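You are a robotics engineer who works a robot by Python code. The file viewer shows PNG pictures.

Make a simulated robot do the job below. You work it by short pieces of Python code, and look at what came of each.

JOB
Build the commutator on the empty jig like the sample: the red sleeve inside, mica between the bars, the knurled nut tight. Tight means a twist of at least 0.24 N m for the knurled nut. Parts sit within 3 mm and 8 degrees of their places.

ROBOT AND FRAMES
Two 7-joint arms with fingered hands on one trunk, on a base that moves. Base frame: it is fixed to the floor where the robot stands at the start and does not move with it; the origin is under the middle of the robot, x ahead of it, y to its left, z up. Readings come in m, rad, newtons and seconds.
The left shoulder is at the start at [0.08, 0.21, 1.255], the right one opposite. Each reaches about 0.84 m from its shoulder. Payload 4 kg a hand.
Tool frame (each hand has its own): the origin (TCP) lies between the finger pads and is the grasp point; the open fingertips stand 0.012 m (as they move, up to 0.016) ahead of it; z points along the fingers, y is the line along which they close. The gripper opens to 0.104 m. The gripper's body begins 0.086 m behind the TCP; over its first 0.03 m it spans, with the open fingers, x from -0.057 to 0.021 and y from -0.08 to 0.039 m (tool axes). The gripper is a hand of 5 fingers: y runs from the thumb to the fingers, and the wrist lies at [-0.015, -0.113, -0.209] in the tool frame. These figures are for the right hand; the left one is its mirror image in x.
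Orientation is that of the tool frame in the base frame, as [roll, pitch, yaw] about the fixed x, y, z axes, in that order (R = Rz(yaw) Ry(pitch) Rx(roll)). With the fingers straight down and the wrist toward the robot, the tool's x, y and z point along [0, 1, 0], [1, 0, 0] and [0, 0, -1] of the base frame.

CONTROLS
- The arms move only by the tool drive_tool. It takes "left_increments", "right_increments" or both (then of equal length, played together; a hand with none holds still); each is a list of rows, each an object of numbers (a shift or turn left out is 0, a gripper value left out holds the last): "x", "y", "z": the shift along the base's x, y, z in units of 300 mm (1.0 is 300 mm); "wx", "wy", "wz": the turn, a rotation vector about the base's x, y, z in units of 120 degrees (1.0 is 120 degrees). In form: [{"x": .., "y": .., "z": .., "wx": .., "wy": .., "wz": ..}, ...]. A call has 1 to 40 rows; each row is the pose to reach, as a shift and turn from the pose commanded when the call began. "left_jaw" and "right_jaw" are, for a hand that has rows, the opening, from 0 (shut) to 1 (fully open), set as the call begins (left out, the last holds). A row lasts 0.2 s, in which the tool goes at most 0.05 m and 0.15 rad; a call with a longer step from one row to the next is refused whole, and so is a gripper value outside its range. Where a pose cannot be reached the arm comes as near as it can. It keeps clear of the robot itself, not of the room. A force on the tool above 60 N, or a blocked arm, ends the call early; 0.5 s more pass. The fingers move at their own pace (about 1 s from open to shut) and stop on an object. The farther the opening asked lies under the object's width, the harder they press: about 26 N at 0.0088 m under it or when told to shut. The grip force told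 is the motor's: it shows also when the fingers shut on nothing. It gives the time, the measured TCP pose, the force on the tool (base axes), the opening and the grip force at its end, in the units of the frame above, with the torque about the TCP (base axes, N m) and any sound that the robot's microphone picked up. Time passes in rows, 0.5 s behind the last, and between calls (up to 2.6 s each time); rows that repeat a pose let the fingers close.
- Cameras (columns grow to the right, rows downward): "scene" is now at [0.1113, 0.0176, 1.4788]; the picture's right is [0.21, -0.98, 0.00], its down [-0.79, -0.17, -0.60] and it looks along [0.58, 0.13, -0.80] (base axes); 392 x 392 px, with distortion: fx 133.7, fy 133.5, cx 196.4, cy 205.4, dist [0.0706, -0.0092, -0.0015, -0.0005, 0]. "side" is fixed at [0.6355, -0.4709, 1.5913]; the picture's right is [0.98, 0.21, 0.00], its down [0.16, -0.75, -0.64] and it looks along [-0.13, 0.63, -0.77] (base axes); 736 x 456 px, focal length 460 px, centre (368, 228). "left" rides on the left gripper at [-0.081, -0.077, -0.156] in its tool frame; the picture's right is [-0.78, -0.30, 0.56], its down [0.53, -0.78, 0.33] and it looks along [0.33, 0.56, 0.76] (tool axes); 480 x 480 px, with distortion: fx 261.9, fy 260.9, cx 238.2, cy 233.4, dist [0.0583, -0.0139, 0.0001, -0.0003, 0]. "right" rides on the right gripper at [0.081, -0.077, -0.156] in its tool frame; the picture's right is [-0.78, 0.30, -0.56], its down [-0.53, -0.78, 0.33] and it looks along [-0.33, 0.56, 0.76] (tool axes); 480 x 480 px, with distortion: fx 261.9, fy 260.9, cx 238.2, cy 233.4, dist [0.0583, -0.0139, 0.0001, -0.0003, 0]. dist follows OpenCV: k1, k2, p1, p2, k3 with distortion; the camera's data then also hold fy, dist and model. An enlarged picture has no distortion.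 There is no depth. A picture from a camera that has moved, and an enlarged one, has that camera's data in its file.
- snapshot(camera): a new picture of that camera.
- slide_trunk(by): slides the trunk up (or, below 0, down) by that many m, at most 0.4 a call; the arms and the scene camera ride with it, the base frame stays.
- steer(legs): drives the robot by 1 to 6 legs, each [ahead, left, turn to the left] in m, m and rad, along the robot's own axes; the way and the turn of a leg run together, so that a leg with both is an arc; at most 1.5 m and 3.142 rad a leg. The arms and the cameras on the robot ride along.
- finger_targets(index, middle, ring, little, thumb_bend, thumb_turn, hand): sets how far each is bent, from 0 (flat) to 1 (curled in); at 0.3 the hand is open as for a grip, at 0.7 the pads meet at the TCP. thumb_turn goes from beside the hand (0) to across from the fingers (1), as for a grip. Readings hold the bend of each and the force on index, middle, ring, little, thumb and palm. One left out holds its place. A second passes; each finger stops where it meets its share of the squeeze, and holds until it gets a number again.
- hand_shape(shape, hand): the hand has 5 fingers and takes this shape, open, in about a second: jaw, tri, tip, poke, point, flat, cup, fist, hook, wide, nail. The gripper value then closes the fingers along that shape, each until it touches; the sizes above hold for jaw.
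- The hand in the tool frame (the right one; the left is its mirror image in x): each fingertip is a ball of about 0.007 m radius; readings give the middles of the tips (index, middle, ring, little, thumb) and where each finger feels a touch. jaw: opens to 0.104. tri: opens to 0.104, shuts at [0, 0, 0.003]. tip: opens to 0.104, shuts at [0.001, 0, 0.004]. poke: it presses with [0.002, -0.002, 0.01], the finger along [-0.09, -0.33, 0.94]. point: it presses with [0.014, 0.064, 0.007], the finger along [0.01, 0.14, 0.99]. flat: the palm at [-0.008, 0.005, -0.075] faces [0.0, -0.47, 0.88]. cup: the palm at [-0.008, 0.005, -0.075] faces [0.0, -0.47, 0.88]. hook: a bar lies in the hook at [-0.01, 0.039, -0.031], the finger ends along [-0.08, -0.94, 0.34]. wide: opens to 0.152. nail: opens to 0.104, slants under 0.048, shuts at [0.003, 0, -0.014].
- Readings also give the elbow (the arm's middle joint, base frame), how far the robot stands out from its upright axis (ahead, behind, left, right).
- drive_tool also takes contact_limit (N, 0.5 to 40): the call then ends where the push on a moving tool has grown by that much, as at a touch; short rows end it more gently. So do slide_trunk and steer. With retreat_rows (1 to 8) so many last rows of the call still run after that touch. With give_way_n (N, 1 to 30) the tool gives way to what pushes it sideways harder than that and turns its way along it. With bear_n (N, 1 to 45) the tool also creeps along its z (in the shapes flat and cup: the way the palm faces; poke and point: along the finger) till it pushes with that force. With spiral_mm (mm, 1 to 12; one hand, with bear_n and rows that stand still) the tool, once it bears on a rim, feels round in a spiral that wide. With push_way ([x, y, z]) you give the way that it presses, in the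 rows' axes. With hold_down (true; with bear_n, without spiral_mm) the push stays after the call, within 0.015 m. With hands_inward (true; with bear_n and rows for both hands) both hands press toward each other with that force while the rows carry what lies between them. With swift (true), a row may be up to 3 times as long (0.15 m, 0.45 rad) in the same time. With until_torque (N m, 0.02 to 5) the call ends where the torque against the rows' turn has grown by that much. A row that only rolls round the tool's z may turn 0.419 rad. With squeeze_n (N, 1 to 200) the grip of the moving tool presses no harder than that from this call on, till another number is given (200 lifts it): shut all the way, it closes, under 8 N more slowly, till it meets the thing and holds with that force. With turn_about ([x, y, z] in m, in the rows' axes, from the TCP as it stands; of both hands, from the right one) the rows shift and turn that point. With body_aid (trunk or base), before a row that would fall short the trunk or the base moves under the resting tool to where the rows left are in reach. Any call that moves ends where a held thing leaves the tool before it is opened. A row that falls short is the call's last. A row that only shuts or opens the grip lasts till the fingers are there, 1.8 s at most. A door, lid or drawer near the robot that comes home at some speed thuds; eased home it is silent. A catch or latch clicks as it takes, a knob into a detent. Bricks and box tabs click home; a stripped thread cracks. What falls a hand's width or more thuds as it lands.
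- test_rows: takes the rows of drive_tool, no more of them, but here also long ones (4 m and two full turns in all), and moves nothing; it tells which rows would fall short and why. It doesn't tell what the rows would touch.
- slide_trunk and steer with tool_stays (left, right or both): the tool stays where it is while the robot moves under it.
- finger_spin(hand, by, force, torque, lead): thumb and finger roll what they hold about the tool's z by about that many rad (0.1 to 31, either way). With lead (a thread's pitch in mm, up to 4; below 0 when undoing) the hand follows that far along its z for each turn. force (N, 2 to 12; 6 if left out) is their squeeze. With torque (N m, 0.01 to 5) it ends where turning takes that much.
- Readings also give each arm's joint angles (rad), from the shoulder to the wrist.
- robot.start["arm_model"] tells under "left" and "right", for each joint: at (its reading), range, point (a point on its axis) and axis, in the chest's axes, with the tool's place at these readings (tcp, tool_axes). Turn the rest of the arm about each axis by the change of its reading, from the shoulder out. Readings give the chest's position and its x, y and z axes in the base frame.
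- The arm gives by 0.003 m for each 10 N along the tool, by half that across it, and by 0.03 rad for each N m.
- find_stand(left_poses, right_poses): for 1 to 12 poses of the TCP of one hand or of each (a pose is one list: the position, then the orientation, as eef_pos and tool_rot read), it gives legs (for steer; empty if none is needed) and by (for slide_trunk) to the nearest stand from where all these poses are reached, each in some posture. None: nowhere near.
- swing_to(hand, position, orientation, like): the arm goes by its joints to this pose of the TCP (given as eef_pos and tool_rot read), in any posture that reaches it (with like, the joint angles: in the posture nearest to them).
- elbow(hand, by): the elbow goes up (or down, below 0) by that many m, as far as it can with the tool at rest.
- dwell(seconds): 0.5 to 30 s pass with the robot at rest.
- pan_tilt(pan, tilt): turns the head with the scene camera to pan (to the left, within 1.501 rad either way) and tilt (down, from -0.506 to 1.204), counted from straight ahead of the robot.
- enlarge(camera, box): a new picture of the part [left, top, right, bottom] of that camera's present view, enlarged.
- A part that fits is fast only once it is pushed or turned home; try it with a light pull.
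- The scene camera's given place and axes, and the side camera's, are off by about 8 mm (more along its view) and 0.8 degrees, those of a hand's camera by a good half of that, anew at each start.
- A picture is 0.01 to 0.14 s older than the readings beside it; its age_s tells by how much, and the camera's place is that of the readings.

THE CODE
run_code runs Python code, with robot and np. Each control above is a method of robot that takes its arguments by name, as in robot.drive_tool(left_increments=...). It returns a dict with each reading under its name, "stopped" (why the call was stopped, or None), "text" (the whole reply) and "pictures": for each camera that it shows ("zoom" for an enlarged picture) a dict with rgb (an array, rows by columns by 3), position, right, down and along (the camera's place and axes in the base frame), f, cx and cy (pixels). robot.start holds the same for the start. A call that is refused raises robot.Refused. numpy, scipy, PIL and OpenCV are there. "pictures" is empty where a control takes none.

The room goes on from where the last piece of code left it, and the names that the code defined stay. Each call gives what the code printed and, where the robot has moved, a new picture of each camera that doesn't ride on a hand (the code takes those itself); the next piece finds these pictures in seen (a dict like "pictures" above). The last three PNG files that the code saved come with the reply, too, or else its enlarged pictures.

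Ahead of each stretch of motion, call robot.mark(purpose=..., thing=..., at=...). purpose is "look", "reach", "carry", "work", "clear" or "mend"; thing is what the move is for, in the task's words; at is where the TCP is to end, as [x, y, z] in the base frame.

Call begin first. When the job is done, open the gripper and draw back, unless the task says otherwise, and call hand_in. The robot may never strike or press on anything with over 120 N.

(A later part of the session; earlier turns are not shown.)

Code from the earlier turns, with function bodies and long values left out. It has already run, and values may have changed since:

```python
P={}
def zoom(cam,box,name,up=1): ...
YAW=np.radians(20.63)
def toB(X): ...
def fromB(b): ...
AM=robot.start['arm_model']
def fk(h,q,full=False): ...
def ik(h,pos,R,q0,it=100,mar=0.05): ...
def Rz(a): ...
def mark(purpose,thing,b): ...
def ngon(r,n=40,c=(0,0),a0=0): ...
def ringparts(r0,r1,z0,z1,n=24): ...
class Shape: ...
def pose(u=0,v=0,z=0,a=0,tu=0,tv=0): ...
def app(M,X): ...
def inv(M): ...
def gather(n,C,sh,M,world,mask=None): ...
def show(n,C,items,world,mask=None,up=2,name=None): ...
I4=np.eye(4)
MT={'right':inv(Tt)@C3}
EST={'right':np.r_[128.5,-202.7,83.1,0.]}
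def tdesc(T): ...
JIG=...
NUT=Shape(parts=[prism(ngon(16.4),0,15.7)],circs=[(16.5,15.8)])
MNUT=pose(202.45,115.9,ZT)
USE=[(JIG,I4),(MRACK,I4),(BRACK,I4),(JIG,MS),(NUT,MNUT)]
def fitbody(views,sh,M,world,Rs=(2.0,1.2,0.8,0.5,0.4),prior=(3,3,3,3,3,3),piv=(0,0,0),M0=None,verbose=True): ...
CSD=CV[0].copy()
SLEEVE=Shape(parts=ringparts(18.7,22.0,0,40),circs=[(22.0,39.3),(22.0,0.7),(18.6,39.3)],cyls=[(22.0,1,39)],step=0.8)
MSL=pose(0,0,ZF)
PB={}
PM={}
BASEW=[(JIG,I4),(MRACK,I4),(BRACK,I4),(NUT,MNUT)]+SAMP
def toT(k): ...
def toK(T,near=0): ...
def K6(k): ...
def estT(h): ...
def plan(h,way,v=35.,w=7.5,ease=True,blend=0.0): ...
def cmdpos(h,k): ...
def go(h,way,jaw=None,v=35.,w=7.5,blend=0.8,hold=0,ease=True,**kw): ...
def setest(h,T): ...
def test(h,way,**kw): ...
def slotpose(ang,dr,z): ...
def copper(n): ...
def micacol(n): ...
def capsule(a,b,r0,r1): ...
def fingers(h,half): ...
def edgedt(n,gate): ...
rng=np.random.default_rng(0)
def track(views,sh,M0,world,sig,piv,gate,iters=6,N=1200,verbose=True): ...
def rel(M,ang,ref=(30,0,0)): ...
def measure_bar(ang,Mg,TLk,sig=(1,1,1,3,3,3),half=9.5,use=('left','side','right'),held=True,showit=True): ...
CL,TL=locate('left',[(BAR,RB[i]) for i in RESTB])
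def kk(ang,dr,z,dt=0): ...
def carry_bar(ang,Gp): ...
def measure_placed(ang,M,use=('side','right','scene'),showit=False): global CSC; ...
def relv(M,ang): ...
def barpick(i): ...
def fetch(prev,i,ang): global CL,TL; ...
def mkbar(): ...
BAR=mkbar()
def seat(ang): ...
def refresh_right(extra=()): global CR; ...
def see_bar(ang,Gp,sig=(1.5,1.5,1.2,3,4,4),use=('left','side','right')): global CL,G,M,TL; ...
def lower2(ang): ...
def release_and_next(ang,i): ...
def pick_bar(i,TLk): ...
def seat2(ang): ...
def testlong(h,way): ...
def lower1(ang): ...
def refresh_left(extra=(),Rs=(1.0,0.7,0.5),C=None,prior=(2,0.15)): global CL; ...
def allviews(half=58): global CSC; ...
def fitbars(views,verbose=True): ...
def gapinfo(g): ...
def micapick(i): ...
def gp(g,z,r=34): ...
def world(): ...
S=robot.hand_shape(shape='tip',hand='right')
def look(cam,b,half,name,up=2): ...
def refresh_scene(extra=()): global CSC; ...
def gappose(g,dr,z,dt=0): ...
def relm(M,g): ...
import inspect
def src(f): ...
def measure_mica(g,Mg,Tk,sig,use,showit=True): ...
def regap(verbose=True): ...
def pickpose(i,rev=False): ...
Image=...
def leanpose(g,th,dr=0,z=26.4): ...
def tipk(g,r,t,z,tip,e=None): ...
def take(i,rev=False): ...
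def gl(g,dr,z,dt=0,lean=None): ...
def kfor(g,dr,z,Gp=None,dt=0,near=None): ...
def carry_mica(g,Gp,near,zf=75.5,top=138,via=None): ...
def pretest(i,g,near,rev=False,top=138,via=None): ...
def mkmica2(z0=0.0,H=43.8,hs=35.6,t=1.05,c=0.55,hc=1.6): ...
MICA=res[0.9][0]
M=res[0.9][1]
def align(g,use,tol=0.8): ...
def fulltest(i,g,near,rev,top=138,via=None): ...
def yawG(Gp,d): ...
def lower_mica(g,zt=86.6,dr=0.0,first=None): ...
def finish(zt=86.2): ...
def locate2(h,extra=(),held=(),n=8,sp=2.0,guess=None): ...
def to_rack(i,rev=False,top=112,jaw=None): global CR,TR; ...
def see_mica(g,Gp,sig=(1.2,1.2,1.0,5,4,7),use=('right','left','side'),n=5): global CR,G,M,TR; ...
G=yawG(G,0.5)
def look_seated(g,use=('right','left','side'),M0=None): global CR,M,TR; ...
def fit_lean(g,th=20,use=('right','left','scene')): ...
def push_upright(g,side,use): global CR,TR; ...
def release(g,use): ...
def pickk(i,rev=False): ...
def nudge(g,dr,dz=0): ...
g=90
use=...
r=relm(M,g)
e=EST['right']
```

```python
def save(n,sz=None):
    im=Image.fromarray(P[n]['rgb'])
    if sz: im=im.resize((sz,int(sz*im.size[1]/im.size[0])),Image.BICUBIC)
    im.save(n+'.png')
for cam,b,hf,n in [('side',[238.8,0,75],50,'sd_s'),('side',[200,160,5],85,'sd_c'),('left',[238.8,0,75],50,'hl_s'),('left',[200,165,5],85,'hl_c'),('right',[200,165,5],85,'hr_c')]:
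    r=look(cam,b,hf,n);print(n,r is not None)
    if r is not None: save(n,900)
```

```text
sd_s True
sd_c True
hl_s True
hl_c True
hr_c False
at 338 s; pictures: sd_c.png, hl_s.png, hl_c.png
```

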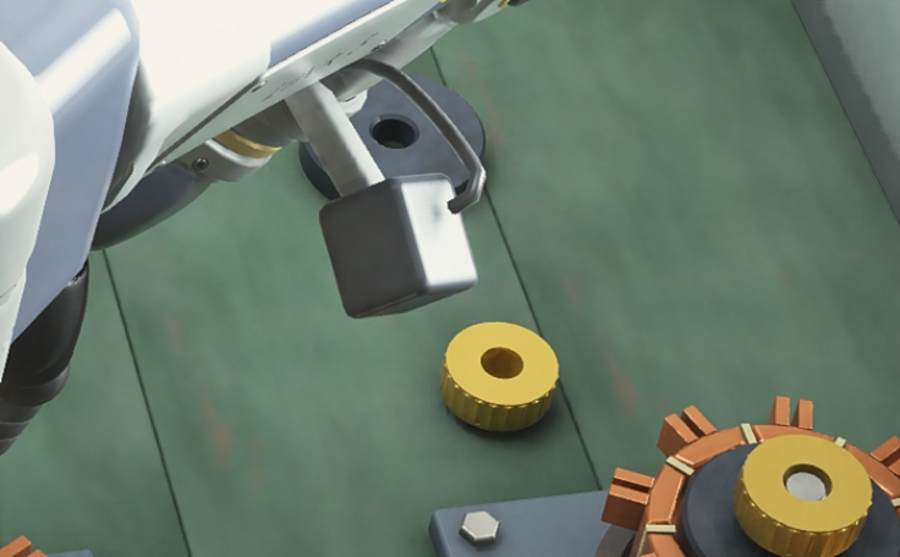

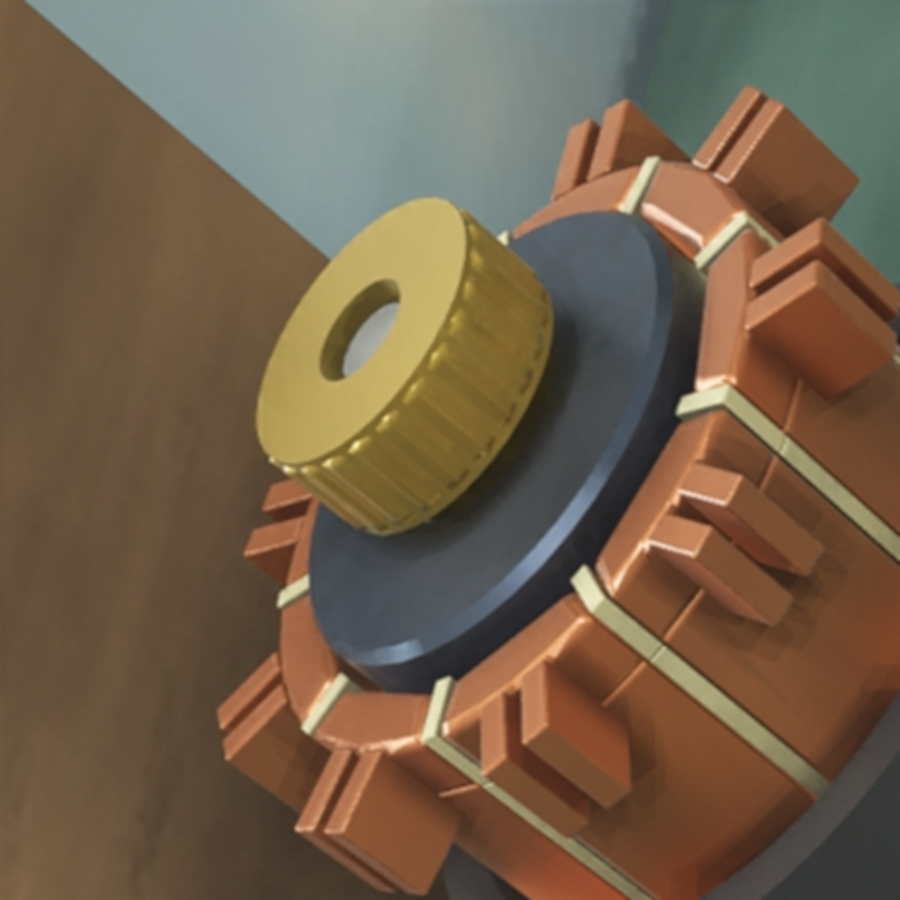

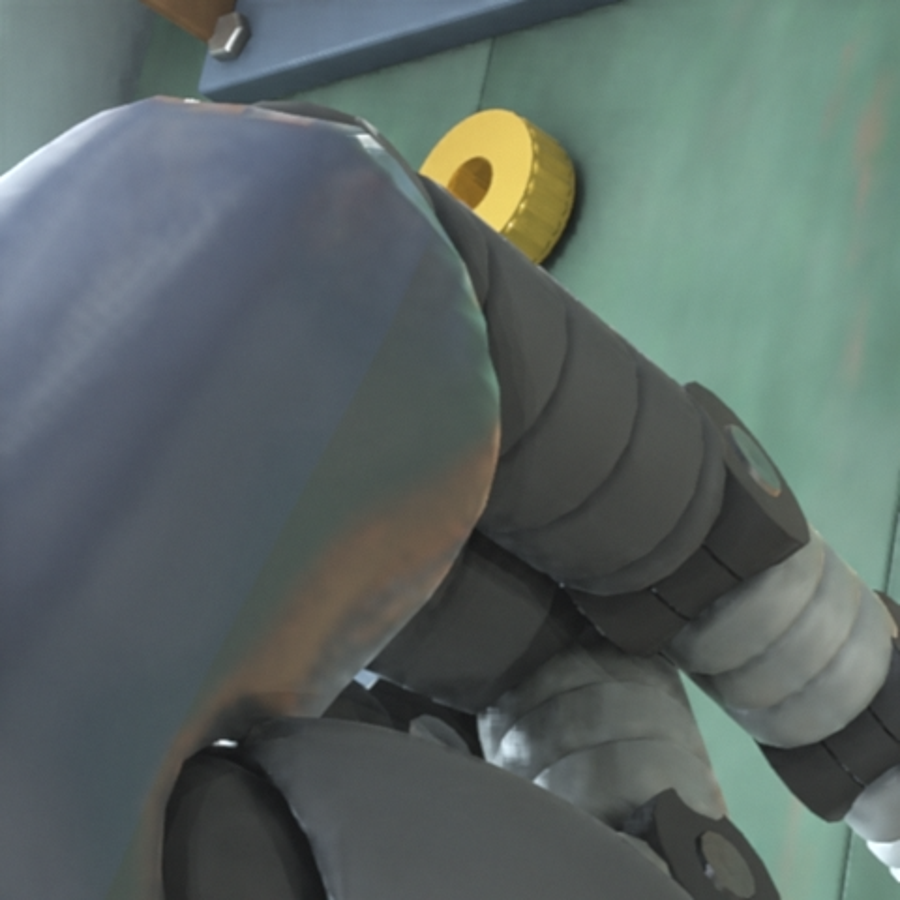

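```python
e=EST['right']
way=[np.r_[e[:2],122,e[3:]],[0,-80,135,125,0,0],[-15,-215,95,55,0,0]]
n_,t_=test('right',way,v=32,blend=0.8);print(n_,t_)
if 'every row' in t_:
    mark('clear','mica',way[-1][:3])
    go('right',way,v=32,blend=0.8,hold=1)
    CR,TR=locate2('right',[(BAR,m) for m in PB.values()],n=8);setest('right',TR)
    refresh_left([(fingers('right',6.3),TR)]);refresh_scene([])
    vs=allviews()
```

```text
19 every row is in reach
t 342.8 stopped None
right B [ -18.1 -214.9   95.8] psi 55.3 tilt [0.15 0.22] F [0.3, -0.5, 0.1] T [0.02, 0.02, -0.03] open 0.0066 grip 0.0
  >> ["right joints allow a turn about the tool's z of: [0.0, -2.967]"]
right [(4341, 0.64), (2696, 1.31), (1814, 0.9), (2077, 1.22)] pos [ -19.06 -213.57   94.67] psi 55.27 lean(u,v) [-0.08 -0.32] EST [ -15. -215.   95.   55.    0.    0.]
 left cam moved [-0.06 -1.2   0.06]
 scene cam moved [-0.18 -1.07  3.06]
at 343 s; pictures: scene, side, sd_a.png, hl_a.png, hr_a.png
```

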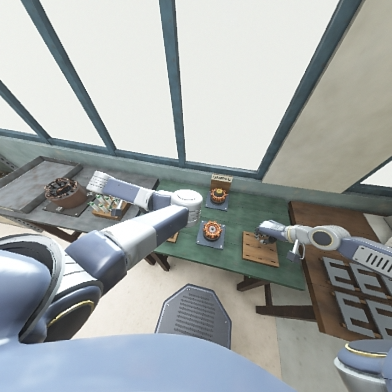

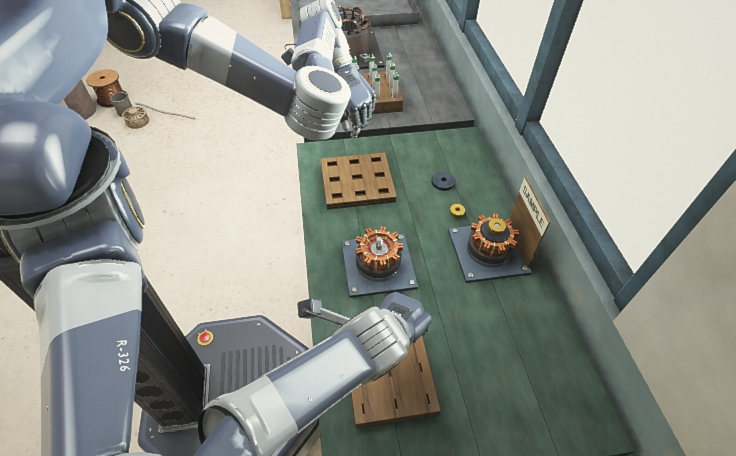

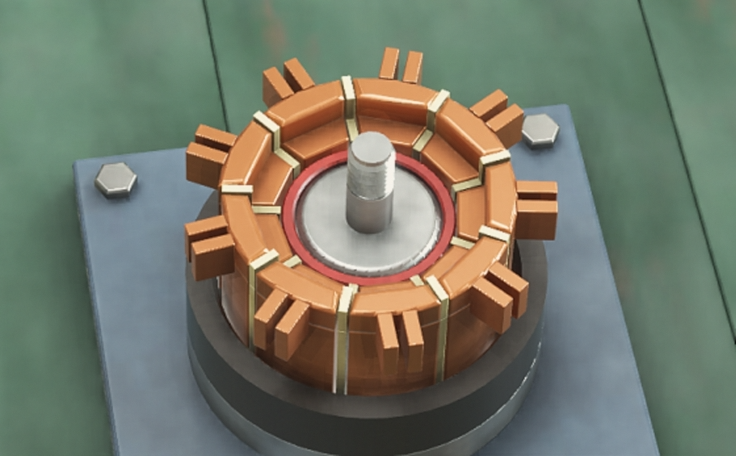

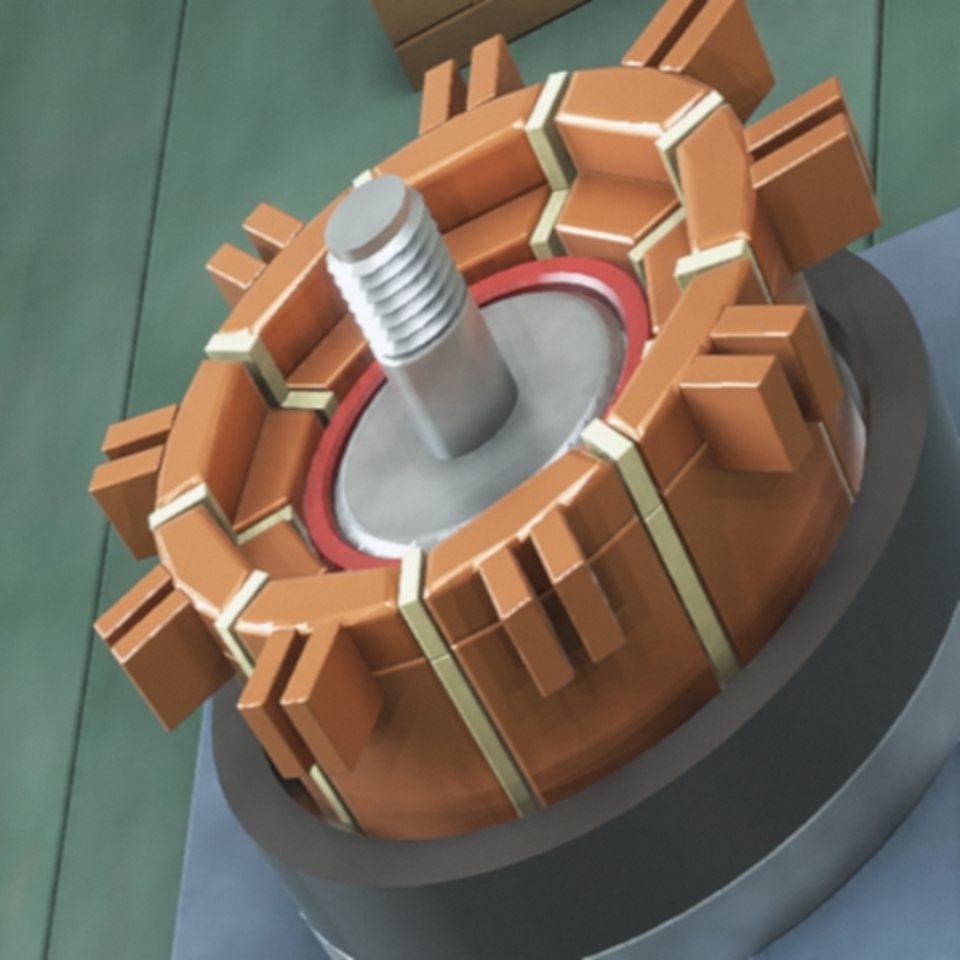

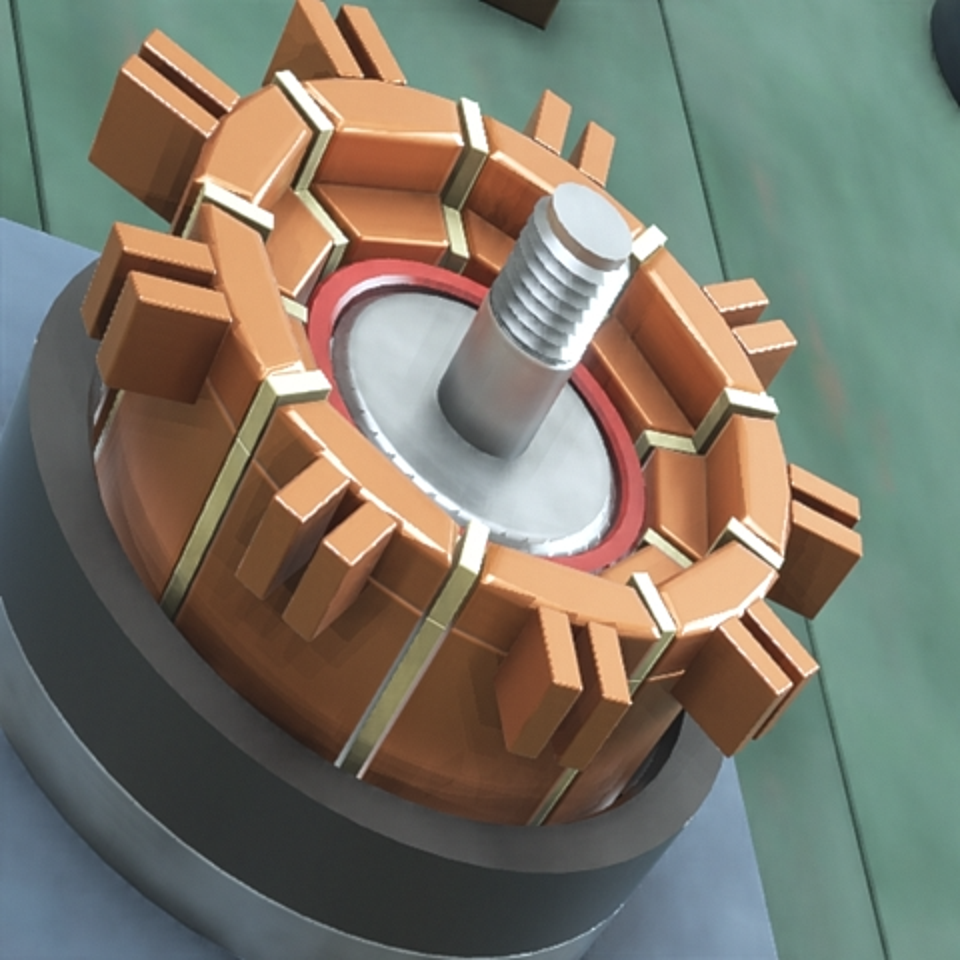

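```python
fitbars(vs,True)
for a in sorted(PM):
    Wl=[(JIG,I4),(SLEEVE,MSL)]+[(BAR,m) for m in PB.values()]+[(MICA,m) for b,m in PM.items() if b!=a]
    PM[a]=fitbody(vs,MICA,PM[a],Wl,Rs=(0.8,0.5,0.4),prior=(1,0.6,0.6,1,1,2),piv=(32,0,40),M0=PM[a],verbose=False)
    p=app(PM[a],[[30.2,0,43.8],[37.7,0,43.8]]);print(a,'tab r',np.hypot(p[:,0],p[:,1]).round(2),'top',p[:,2].round(2))
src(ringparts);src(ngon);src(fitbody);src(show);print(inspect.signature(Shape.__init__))
print(MNUT.round(2),[type(x) for x in BASEW],len(BASEW),len(USE))
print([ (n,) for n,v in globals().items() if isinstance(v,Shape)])
```

```text
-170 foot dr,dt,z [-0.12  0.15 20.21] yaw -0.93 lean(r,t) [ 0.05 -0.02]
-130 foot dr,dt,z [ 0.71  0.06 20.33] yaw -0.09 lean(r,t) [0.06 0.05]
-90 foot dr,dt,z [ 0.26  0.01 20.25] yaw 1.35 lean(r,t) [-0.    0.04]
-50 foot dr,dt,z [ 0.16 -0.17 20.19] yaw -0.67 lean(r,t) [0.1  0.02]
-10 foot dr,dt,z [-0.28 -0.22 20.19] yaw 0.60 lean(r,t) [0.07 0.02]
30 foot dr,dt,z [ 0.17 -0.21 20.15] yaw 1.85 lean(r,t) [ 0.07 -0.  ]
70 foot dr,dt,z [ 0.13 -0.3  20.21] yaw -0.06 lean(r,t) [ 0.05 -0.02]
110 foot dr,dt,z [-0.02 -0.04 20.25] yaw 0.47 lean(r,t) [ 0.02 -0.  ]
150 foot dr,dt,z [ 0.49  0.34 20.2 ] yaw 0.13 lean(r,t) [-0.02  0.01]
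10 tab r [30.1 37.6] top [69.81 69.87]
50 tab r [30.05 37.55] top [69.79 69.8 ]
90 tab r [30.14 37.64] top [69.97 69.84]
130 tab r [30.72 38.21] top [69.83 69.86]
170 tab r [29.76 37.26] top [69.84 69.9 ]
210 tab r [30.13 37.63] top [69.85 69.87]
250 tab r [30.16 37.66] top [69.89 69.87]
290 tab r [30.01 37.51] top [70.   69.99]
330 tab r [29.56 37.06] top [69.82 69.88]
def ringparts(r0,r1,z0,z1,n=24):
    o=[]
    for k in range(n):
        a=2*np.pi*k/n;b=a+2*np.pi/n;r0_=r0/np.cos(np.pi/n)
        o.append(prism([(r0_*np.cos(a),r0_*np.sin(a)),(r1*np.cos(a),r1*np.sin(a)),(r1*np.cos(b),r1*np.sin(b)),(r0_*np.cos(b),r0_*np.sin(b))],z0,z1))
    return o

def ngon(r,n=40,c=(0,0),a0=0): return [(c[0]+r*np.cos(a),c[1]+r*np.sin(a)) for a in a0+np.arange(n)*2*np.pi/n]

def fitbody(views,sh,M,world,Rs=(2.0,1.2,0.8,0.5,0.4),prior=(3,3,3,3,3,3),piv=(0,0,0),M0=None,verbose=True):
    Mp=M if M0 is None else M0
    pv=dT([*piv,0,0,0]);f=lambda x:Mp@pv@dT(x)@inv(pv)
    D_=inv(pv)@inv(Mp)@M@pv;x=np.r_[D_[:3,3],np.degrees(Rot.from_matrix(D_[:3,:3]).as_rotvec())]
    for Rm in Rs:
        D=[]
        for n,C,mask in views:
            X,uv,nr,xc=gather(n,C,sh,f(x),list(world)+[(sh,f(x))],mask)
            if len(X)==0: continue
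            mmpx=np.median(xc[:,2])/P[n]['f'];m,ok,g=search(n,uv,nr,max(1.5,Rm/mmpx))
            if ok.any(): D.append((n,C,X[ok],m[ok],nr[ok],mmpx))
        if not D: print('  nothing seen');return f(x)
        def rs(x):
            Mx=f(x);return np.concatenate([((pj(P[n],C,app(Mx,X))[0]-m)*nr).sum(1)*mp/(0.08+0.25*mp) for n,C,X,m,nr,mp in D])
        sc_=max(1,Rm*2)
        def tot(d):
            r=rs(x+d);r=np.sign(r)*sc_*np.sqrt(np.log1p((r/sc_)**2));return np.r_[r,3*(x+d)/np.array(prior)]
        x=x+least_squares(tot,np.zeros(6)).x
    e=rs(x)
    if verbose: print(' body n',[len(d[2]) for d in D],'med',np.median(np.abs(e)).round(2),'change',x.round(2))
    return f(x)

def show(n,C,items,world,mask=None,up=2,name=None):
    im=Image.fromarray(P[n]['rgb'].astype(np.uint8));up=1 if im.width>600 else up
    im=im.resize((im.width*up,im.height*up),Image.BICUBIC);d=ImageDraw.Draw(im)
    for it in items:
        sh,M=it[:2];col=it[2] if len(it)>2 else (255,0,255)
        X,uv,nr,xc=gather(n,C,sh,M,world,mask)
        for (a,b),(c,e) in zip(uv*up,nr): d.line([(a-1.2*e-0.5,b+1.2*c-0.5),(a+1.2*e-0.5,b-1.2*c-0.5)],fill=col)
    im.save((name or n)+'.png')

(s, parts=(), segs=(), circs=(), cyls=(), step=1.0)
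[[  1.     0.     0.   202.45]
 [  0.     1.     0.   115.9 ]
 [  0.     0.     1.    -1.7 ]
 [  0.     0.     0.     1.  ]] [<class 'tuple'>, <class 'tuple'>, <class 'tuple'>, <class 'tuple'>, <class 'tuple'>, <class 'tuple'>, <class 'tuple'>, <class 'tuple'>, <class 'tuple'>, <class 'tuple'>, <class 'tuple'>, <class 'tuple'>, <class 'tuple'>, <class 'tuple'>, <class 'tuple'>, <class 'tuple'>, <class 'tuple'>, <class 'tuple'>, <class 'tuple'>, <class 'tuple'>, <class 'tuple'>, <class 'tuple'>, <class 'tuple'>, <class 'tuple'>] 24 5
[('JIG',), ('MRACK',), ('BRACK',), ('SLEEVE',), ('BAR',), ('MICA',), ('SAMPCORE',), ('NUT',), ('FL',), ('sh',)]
at 343 s; pictures: none, as the robot has not moved
```

```python
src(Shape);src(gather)
print([ (len(sh_.parts) if hasattr(sh_,'parts') else None, np.round(m[:3,3],1).tolist()) for sh_,m in BASEW][-6:], [np.round(m[:3,3],1).tolist() for s_,m in USE])
for cam,b,hf,n in [('side',[197,219,5],45,'sd_c'),('right',[197,219,5],45,'hr_c'),('scene',[197,219,5],45,'sc_c')]:
    r=look(cam,b,hf,n);print(n,r is not None)
```

```text
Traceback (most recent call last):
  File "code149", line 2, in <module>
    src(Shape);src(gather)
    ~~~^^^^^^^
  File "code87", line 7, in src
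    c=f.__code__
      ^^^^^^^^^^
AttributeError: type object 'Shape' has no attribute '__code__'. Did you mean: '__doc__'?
at 343 s; pictures: none, as the robot has not moved
```

```python
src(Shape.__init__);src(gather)
print([np.round(m[:3,3],1).tolist() for sh_,m in BASEW][:6], [np.round(m[:3,3],1).tolist() for s_,m in USE])
print({k:(v if not isinstance(v,np.ndarray) else v.shape) for k,v in vars(NUT).items() if k!='parts'})
for cam,b,hf,n in [('side',[197,219,5],45,'sd_c'),('right',[197,219,5],45,'hr_c'),('scene',[197,219,5],45,'sc_c')]:
    r=look(cam,b,hf,n);print(n,r is not None)
```

```text
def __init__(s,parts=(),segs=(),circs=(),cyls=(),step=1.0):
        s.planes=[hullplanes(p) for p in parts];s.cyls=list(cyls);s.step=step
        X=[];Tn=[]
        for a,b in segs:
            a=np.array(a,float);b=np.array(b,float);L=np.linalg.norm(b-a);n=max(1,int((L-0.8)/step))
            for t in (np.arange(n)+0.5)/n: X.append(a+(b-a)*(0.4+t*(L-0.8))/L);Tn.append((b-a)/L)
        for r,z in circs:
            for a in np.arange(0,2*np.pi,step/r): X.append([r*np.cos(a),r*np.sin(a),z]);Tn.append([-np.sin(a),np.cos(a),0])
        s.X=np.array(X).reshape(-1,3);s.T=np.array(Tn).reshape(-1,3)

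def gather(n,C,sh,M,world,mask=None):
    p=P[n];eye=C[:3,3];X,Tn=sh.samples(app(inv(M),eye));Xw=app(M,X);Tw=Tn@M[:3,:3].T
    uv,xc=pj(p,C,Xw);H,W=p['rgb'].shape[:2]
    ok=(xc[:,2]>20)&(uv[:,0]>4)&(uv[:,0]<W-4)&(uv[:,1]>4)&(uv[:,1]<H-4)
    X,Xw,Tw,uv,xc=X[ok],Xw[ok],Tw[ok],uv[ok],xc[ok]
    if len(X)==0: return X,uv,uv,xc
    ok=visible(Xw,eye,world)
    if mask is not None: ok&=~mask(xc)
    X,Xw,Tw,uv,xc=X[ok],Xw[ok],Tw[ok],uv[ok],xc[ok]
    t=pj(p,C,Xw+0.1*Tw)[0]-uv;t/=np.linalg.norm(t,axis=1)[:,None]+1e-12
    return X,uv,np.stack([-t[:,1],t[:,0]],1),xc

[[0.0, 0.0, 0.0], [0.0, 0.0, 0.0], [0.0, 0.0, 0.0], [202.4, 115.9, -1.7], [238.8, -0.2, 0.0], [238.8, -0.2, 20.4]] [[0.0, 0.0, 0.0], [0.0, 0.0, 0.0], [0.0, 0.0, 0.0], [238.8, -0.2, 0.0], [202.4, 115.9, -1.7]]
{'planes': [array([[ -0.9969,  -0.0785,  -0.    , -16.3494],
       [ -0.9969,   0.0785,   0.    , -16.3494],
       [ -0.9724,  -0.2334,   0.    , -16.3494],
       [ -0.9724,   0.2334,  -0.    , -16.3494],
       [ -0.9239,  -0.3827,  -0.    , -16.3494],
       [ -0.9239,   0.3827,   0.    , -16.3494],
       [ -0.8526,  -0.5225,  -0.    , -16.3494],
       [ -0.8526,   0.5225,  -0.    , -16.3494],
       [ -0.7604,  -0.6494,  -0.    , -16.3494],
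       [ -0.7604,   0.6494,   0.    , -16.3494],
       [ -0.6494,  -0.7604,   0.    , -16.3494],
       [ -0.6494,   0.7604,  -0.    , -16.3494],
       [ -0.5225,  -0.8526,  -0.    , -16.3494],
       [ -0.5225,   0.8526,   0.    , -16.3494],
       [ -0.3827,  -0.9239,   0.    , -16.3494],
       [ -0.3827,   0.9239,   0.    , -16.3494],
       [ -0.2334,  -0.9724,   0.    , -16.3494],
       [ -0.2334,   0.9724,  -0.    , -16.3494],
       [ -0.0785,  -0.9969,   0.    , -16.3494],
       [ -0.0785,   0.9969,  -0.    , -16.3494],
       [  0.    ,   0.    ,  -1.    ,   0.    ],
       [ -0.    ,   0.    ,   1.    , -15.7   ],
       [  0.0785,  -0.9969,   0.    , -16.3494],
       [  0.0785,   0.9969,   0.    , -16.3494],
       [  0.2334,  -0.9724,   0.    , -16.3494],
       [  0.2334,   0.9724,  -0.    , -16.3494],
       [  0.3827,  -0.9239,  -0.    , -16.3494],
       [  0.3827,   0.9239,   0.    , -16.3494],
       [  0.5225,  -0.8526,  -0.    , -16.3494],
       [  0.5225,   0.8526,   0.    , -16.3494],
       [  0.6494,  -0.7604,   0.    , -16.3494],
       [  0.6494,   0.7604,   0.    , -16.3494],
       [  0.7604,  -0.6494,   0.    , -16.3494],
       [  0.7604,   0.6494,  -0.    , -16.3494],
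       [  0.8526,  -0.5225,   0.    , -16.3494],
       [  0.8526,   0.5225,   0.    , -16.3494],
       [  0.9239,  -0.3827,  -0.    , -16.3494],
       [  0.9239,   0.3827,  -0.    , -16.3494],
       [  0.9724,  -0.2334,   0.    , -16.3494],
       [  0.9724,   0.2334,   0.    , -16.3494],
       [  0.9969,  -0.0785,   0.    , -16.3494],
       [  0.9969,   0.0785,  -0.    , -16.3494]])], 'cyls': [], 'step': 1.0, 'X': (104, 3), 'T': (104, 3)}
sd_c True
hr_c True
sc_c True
at 343 s; pictures: sd_c.png, hr_c.png, sc_c.png
```

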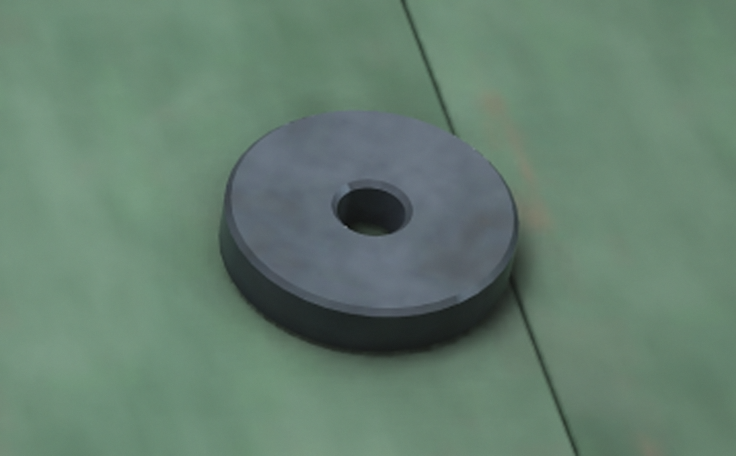

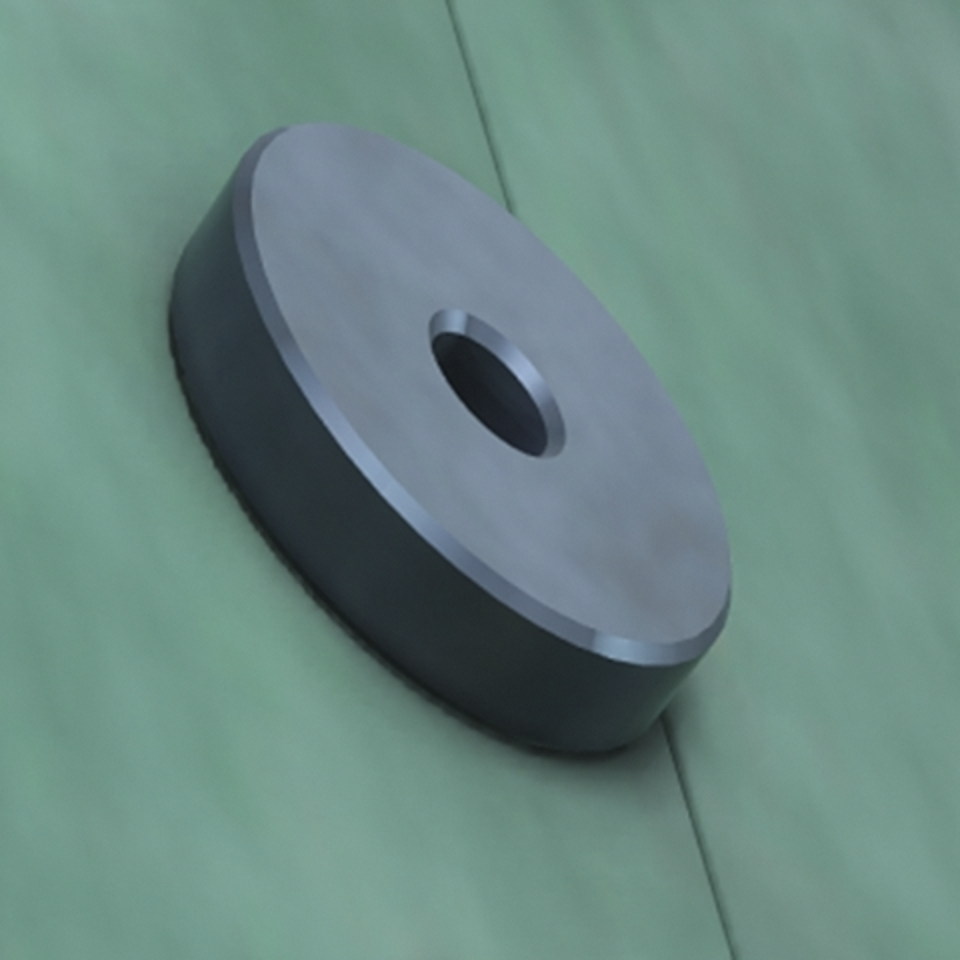

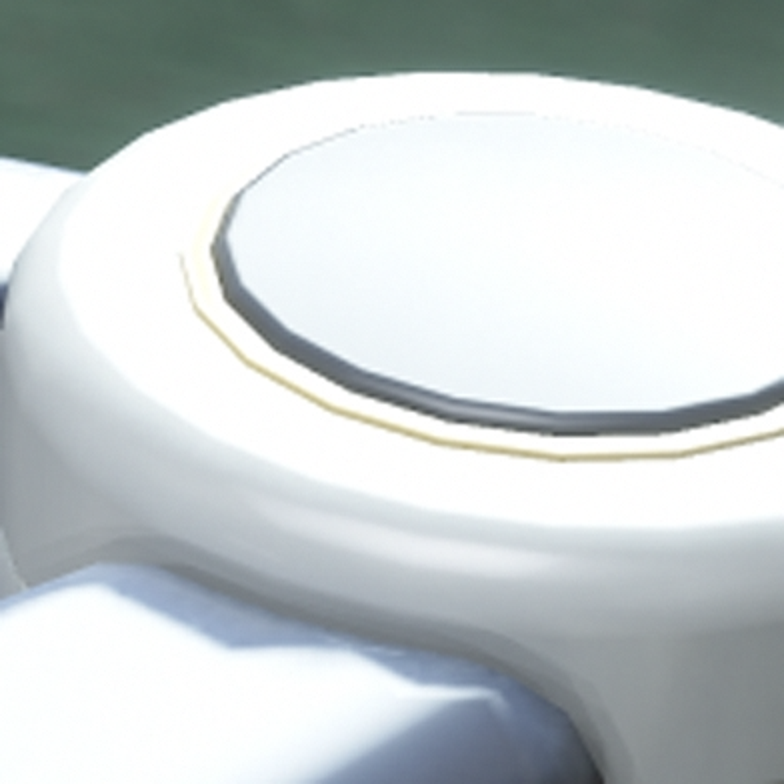

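```python
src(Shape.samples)
def revolve(prof,n=36):
    o=[]
    for k in range(n):
        a=2*np.pi*k/n;b=a+2*np.pi/n
        o.append(np.array([[r*np.cos(t),r*np.sin(t),z] for r,z in prof for t in (a,b)]))
    return o
def mkcap(R=28.8,H=12.0,c=1.0,rh=6.6,ch=1.0):
    e=0.12
    prof=[(rh+e,ch),(rh+ch+e,e),(R-c-e,e),(R-e,c),(R-e,H-c),(R-c-e,H-e),(rh+ch+e,H-e),(rh+e,H-ch)]
    return Shape(parts=revolve(prof,24),circs=[(R,H-c),(R-c,H),(rh+ch,H),(rh,H-ch),(R,c)],cyls=[(R,c,H-c)],step=0.8)
vc=[('sd_c',CSD,None),('hr_c',CR,None)]
for R,H in [(28.8,12),(29.0,12),(28.6,12),(28.8,11.6),(28.8,12.4)]:
    CAP=mkcap(R,H);MCAP=fitbody(vc,CAP,pose(197.3,219.5,10.3-H),[],prior=(3,3,3,0.1,0.1,0.01),piv=(0,0,H));print(R,H,MCAP[:3,3].round(2))
CAP=mkcap();MCAP=fitbody(vc,CAP,pose(197.3,219.5,-1.7),[],prior=(3,3,3,0.1,0.1,0.01),piv=(0,0,12))
for n,C,m in vc: show(n,C,[(CAP,MCAP)],[(CAP,MCAP)],None)
```

```text
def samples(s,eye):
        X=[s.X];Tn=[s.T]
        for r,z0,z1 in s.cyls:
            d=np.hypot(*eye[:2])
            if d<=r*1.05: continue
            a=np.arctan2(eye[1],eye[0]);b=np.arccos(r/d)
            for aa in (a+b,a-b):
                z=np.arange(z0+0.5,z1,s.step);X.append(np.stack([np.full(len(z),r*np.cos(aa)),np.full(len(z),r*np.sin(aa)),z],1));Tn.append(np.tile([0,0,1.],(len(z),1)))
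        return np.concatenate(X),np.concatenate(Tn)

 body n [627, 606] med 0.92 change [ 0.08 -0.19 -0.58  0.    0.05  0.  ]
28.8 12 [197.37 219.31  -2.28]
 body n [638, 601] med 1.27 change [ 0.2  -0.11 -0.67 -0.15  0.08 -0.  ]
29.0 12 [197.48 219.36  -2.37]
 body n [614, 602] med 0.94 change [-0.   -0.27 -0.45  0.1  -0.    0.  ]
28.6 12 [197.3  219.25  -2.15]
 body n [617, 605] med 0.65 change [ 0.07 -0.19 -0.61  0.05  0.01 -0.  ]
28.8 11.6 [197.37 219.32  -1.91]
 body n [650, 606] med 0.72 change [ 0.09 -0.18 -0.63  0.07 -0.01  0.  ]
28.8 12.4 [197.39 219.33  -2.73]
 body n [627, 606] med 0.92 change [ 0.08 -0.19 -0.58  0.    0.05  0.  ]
at 343 s; pictures: sd_c.png, hr_c.png
```

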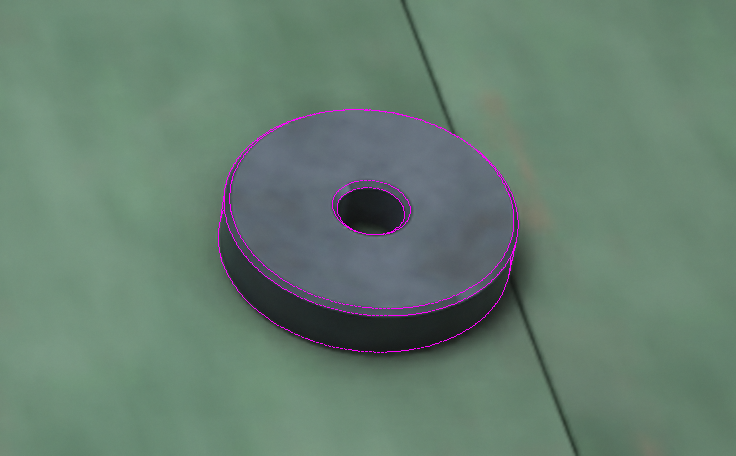

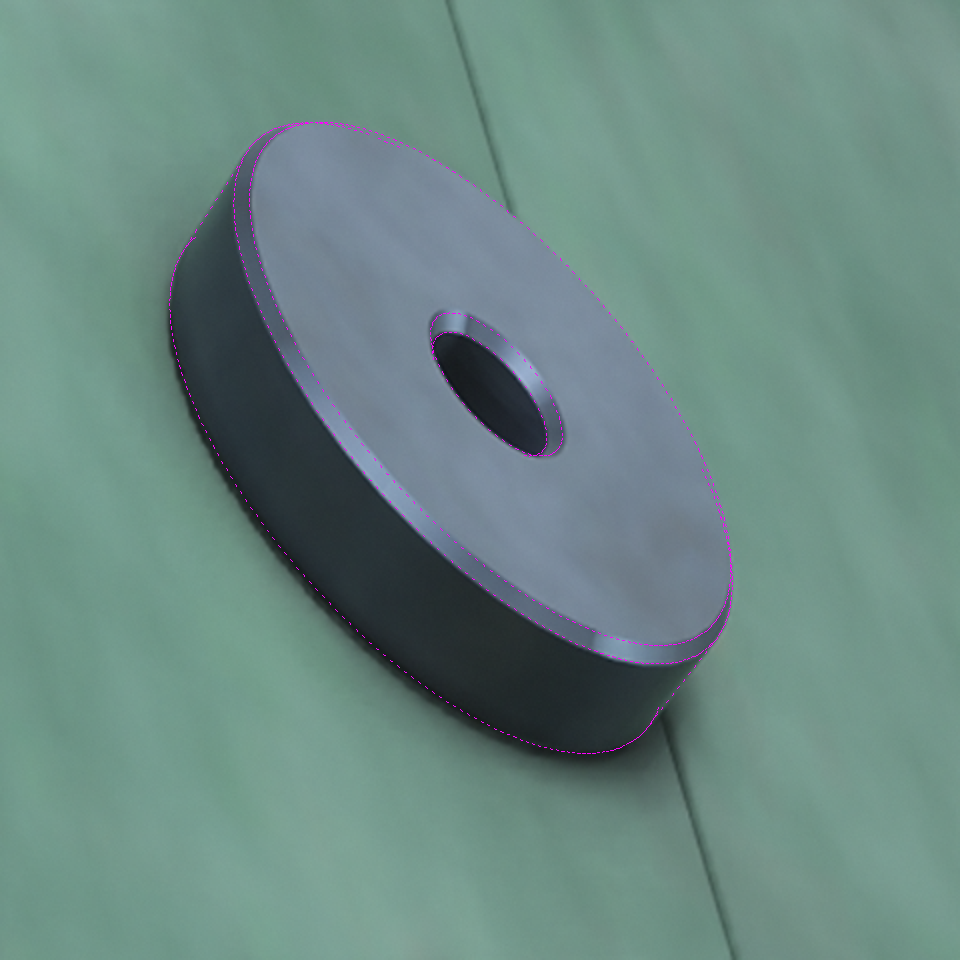

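```python
CAP=mkcap(28.8,11.8,1.05,6.7,1.1);MCAP=fitbody(vc,CAP,pose(197.3,219.5,-2),[],prior=(3,3,3,0.1,0.1,0.01),piv=(0,0,12));print(MCAP[:3,3])
TL=CL@inv(MT['left']);print(tdesc(TL),EST['left'].round(1));setest('left',TL)
print(S['left_joint angles'],[ (j['range']) for j in robot.start['arm_model']['left']['joints']] if 'joints' in robot.start['arm_model']['left'] else list(robot.start['arm_model']['left'].keys()))
for psi in (0,-30,-60):
    way=[[197,219,60,psi,0,0],[197,219,10,psi,0,0],[197,219,120,psi,0,0],[0,0,130,psi,0,0],[0,0,80,psi,0,0],[0,0,130,psi,0,0],[202,116,100,psi,0,0],[202,116,12,psi,0,0],[202,116,125,psi,0,0],[0,0,130,psi,0,0],[0,0,85,psi,0,0],[0,0,85,psi-40,0,0]]
    print(psi,testlong('left',way))
```

```text
body n [619, 602] med 0.65 change [ 0.08 -0.16 -0.04 -0.03  0.05  0.  ]
[197.3725 219.3382  -2.0448]
pos [-19.97 287.49 128.4 ] psi -60.14 lean(u,v) [0.4  0.12] [-20.1 287.6 128.1 -60.1  -0.4   0.1]
[-0.353, 1.196, 1.672, 1.717, -0.75, -2.014, -2.358] ['at', 'range', 'point', 'axis', 'slides', 'tcp', 'tool_axes']
26
0 left hand would fall short: row 10 (row 10: the arm would meet the robot's body; short by 0.011 m and 0.0 rad; another posture of the arm reaches the last pose; with body_aid the robot looks for a place from which the rows are in reach)
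25
-30 every row is in reach
25
-60 every row is in reach
at 343 s; pictures: scene, side
```

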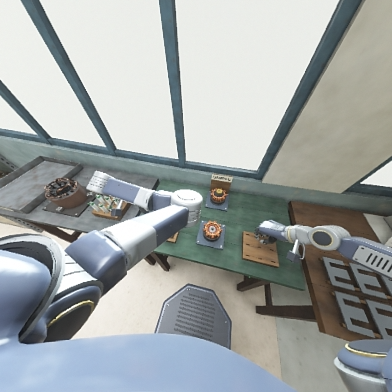

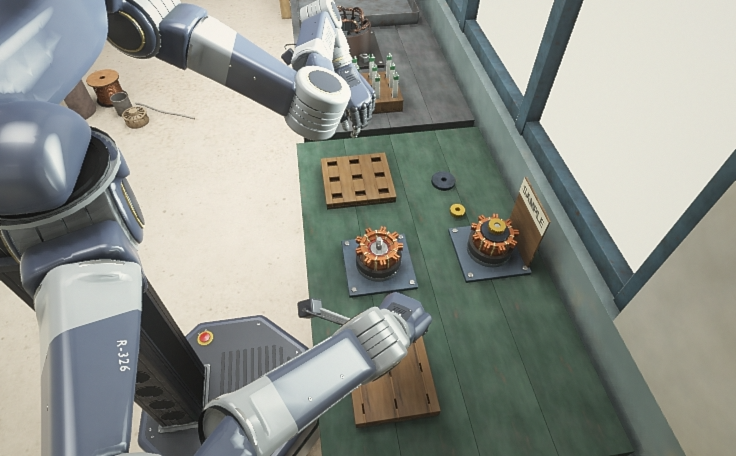

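```python
cp=np.array(S['chest position']);cA=np.array(S['chest axes']).T
def chestpose(k):
    T=toT(K6(k));pB=fromB(T[:3,3]);RB=Rz(YAW)@T[:3,:3]
    return cA.T@(pB-cp),cA.T@RB
def benchpts(h,q):
    p,R,pts,ax=fk(h,q,True);return toB(cp+cA@p),np.array([toB(cp+cA@x) for x in pts]),Rz(YAW).T@cA@R
qL=np.array(S['left_joint angles']);p,pts,R=benchpts('left',qL);print(p.round(0),pts.round(0).tolist())
rg=np.array(AM['left']['range'])
def postures(k,N=60):
    pos,R=chestpose(k);out=[]
    for _ in range(N):
        q,ok=ik('left',pos,R,rng.uniform(rg[:,0],rg[:,1]))
        if ok: out.append(q)
    out=np.array(out);out=out[np.argsort(out[:,2])]
    for q in out[::max(1,len(out)//12)]: print('  ',q.round(2),'elbow',benchpts('left',q)[1][3].round(0),'margin',np.minimum(q-rg[:,0],rg[:,1]-q).min().round(2))
    return out
for k in ([197,219,60,-30,0,0],[0,0,90,-30,0,0],[0,0,90,-60,0,0]):
    print(k);postures(k)
```

```text
[-24. 290. 132.] [[-356.0, 209.0, 524.0], [-356.0, 209.0, 454.0], [-277.0, 181.0, 421.0], [-99.0, 96.0, 346.0], [-101.0, 194.0, 349.0], [-66.0, 395.0, 342.0], [-46.0, 359.0, 285.0]]
[197, 219, 60, -30, 0, 0]
   [ 0.49  1.59 -2.48  1.02  2.8  -0.26 -0.8 ] elbow [-98. 363. 477.] margin 0.06
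   [ 0.63  1.43 -2.1   1.02  1.97 -0.41 -0.33] elbow [-127.  401.  422.] margin 0.46
   [ 0.66  1.37 -1.99  1.02  1.8  -0.48 -0.28] elbow [-136.  407.  402.] margin 0.58
   [ 0.67  0.93 -1.17  1.02  1.06 -0.91 -0.37] elbow [-183.  372.  269.] margin 0.99
   [ 0.62  0.86 -1.    1.02 -2.19  0.98  2.72] elbow [-187.  353.  251.] margin 0.29
   [ 0.59  0.83 -0.91  1.02 -2.25  1.01  2.69] elbow [-188.  343.  243.] margin 0.32
   [ 0.55  0.8  -0.81  1.02 -2.31  1.04  2.66] elbow [-190.  331.  235.] margin 0.35
   [ 0.11  0.69  0.09  1.02 -2.76  1.22  2.37] elbow [-182.  229.  209.] margin 0.1
   [-0.37  0.99  1.3   1.02 -0.33 -1.24 -1.27] elbow [-130.  104.  286.] margin 0.77
   [-0.39  1.1   1.5   1.02  2.65  1.19  1.77] elbow [-116.   92.  317.] margin 0.21
   [-0.39  1.17  1.62  1.02  2.56  1.16  1.71] elbow [-107.   88.  336.] margin 0.3
   [-0.34  1.38  2.    1.02  2.25  1.01  1.52] elbow [-81.  97. 405.] margin 0.56
   [-0.18  1.58  2.45  1.02  1.88  0.79  1.37] elbow [-63. 146. 473.] margin 0.11
   [-0.15  1.6   2.51  1.02 -1.31 -0.75 -1.79] elbow [-61. 155. 480.] margin 0.05
   [-0.15  1.6   2.52  1.02 -1.31 -0.75 -1.79] elbow [-61. 155. 480.] margin 0.05
[0, 0, 90, -30, 0, 0]
   [ 0.05  1.83 -2.52  1.82 -2.66  0.59 -1.07] elbow [-72. 239. 547.] margin 0.05
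   [ 0.06  1.83 -2.5   1.82 -2.66  0.6  -1.09] elbow [-71. 241. 545.] margin 0.06
   [ 1.82 -0.3  -2.16  1.82 -0.1  -1.35 -0.26] elbow [-352.  130.  164.] margin 0.05
   [ 1.56 -0.8  -1.52  1.82  2.78  1.23  2.36] elbow [-376.   -6.  245.] margin 0.08
   [ 0.59  0.64 -1.49  1.82 -2.81  1.25 -2.59] elbow [-221.  326.  212.] margin 0.05
   [ 1.62 -1.1  -1.32  1.82 -0.48 -1.1  -1.08] elbow [-361.  -61.  321.] margin 0.05
   [ 0.25  0.27 -0.87  1.82  0.13 -1.34  0.15] elbow [-295.  242.  161.] margin 0.66
   [-0.23  0.19 -0.3   1.82  0.05 -1.36  0.02] elbow [-317.  207.  156.] margin 0.65
   [-0.65  0.19  0.17  1.82  0.01 -1.36 -0.07] elbow [-328.  185.  155.] margin 0.65
   [-1.58  0.72  1.57  1.82  2.81  1.25  2.44] elbow [-377.   11.  229.] margin 0.05
   [-1.56  0.95  1.72  1.82 -0.43 -1.17 -0.93] elbow [-372.  -36.  280.] margin 0.3
   [-1.42  1.36  2.01  1.82  2.58  0.96  1.78] elbow [-328.  -85.  400.] margin 0.28
   [-1.21  1.68  2.3   1.82 -0.58 -0.76 -1.79] elbow [-264.  -73.  499.] margin 0.26
   [-1.14  1.76  2.4   1.82 -0.56 -0.7  -1.93] elbow [-243.  -61.  523.] margin 0.17
[0, 0, 90, -60, 0, 0]
   [ 0.19  1.82 -2.51  1.71  0.22 -0.13  1.77] elbow [-77. 277. 544.] margin 0.06
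   [ 0.28  1.75 -2.39  1.71  0.76 -0.19  1.12] elbow [-79. 305. 521.] margin 0.18
   [ 0.54  1.38 -1.99  1.71  1.07 -0.57  0.37] elbow [-112.  378.  406.] margin 0.58
   [ 0.58  1.28 -1.9   1.71 -2.09  0.67 -2.87] elbow [-126.  385.  373.] margin 0.13
   [ 0.61  1.18 -1.82  1.71 -2.12  0.76 -2.95] elbow [-140.  387.  343.] margin 0.05
   [ 0.56  0.54 -1.2   1.71 -2.43  1.26  2.85] elbow [-242.  305.  193.] margin 0.16
   [ 0.39  0.4  -0.91  1.71  0.61 -1.35 -0.42] elbow [-265.  265.  173.] margin 0.65
   [ 0.3   0.36 -0.78  1.71  0.57 -1.38 -0.47] elbow [-272.  251.  168.] margin 0.62
   [-0.55  0.29  0.27  1.71 -2.78  1.5   2.43] elbow [-302.  171.  160.] margin 0.08
   [-1.2   0.51  1.15  1.71  0.09 -1.58 -1.03] elbow [-321.   74.  187.] margin 0.43
   [-1.28  0.65  1.36  1.71 -0.05 -1.58 -1.18] elbow [-322.   32.  213.] margin 0.43
   [-1.3   1.04  1.71  1.71  2.77  1.5   1.59] elbow [-304.  -45.  303.] margin 0.09
   [-0.84  1.83  2.52  1.71  2.19  0.91  0.83] elbow [-172.  -10.  545.] margin 0.05
at 343 s; pictures: none, as the robot has not moved
```

```python
PSI=-40
BASEW.append((CAP,MCAP));USE.append((CAP,MCAP))
way=[[90,255,105,-50,0,0],[197.4,219.3,42,PSI,0,0]]
print(test('left',way,v=30,blend=0.8))
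mark('reach','cap',[197.4,219.3,10.5])
S=robot.hand_shape(shape='tri',hand='left')
go('left',way,jaw=0.76,v=30,blend=0.8,hold=1)
print(np.round(np.array(S['left_fingertips'])*1000,1).tolist(),toB(np.array(S['left_elbow'])).round(0),S['left_joint angles'])
CL,TL=locate2('left',[],n=8);setest('left',TL)
look('left',[197.4,219.3,8],55,'hl_p');show('hl_p',CL,[(CAP,MCAP)],world(),None)
```

```text
(10, 'every row is in reach')
t 346.3 stopped None
left B [196.5 222.   44.8] psi -39.87 tilt [-0.14  0.34] F [0.1, -0.3, 0.4] T [0.02, -0.02, -0.02] open 0.079 grip 0.0
  >> ["left joints allow a turn about the tool's z of: [0.698, -1.047]"]
[[-8.4, 46.1, 3.5], [7.7, 45.5, 4.2], [25.6, -6.3, -56.3], [36.7, -8.1, -61.9], [0.2, -46.5, 3.2]] [-86. 107. 363.] [-0.295, 1.25, 1.796, 0.918, -0.745, -1.168, -1.663]
left [(1935, 0.6), (1935, 0.6), (1934, 0.6), (1934, 0.6)] pos [196.57 219.43  42.9 ] psi -39.85 lean(u,v) [-0.16 -0.3 ] EST [197.4 219.3  42.  -40.    0.    0. ]
at 346 s; pictures: scene, side, hl_p.png
```

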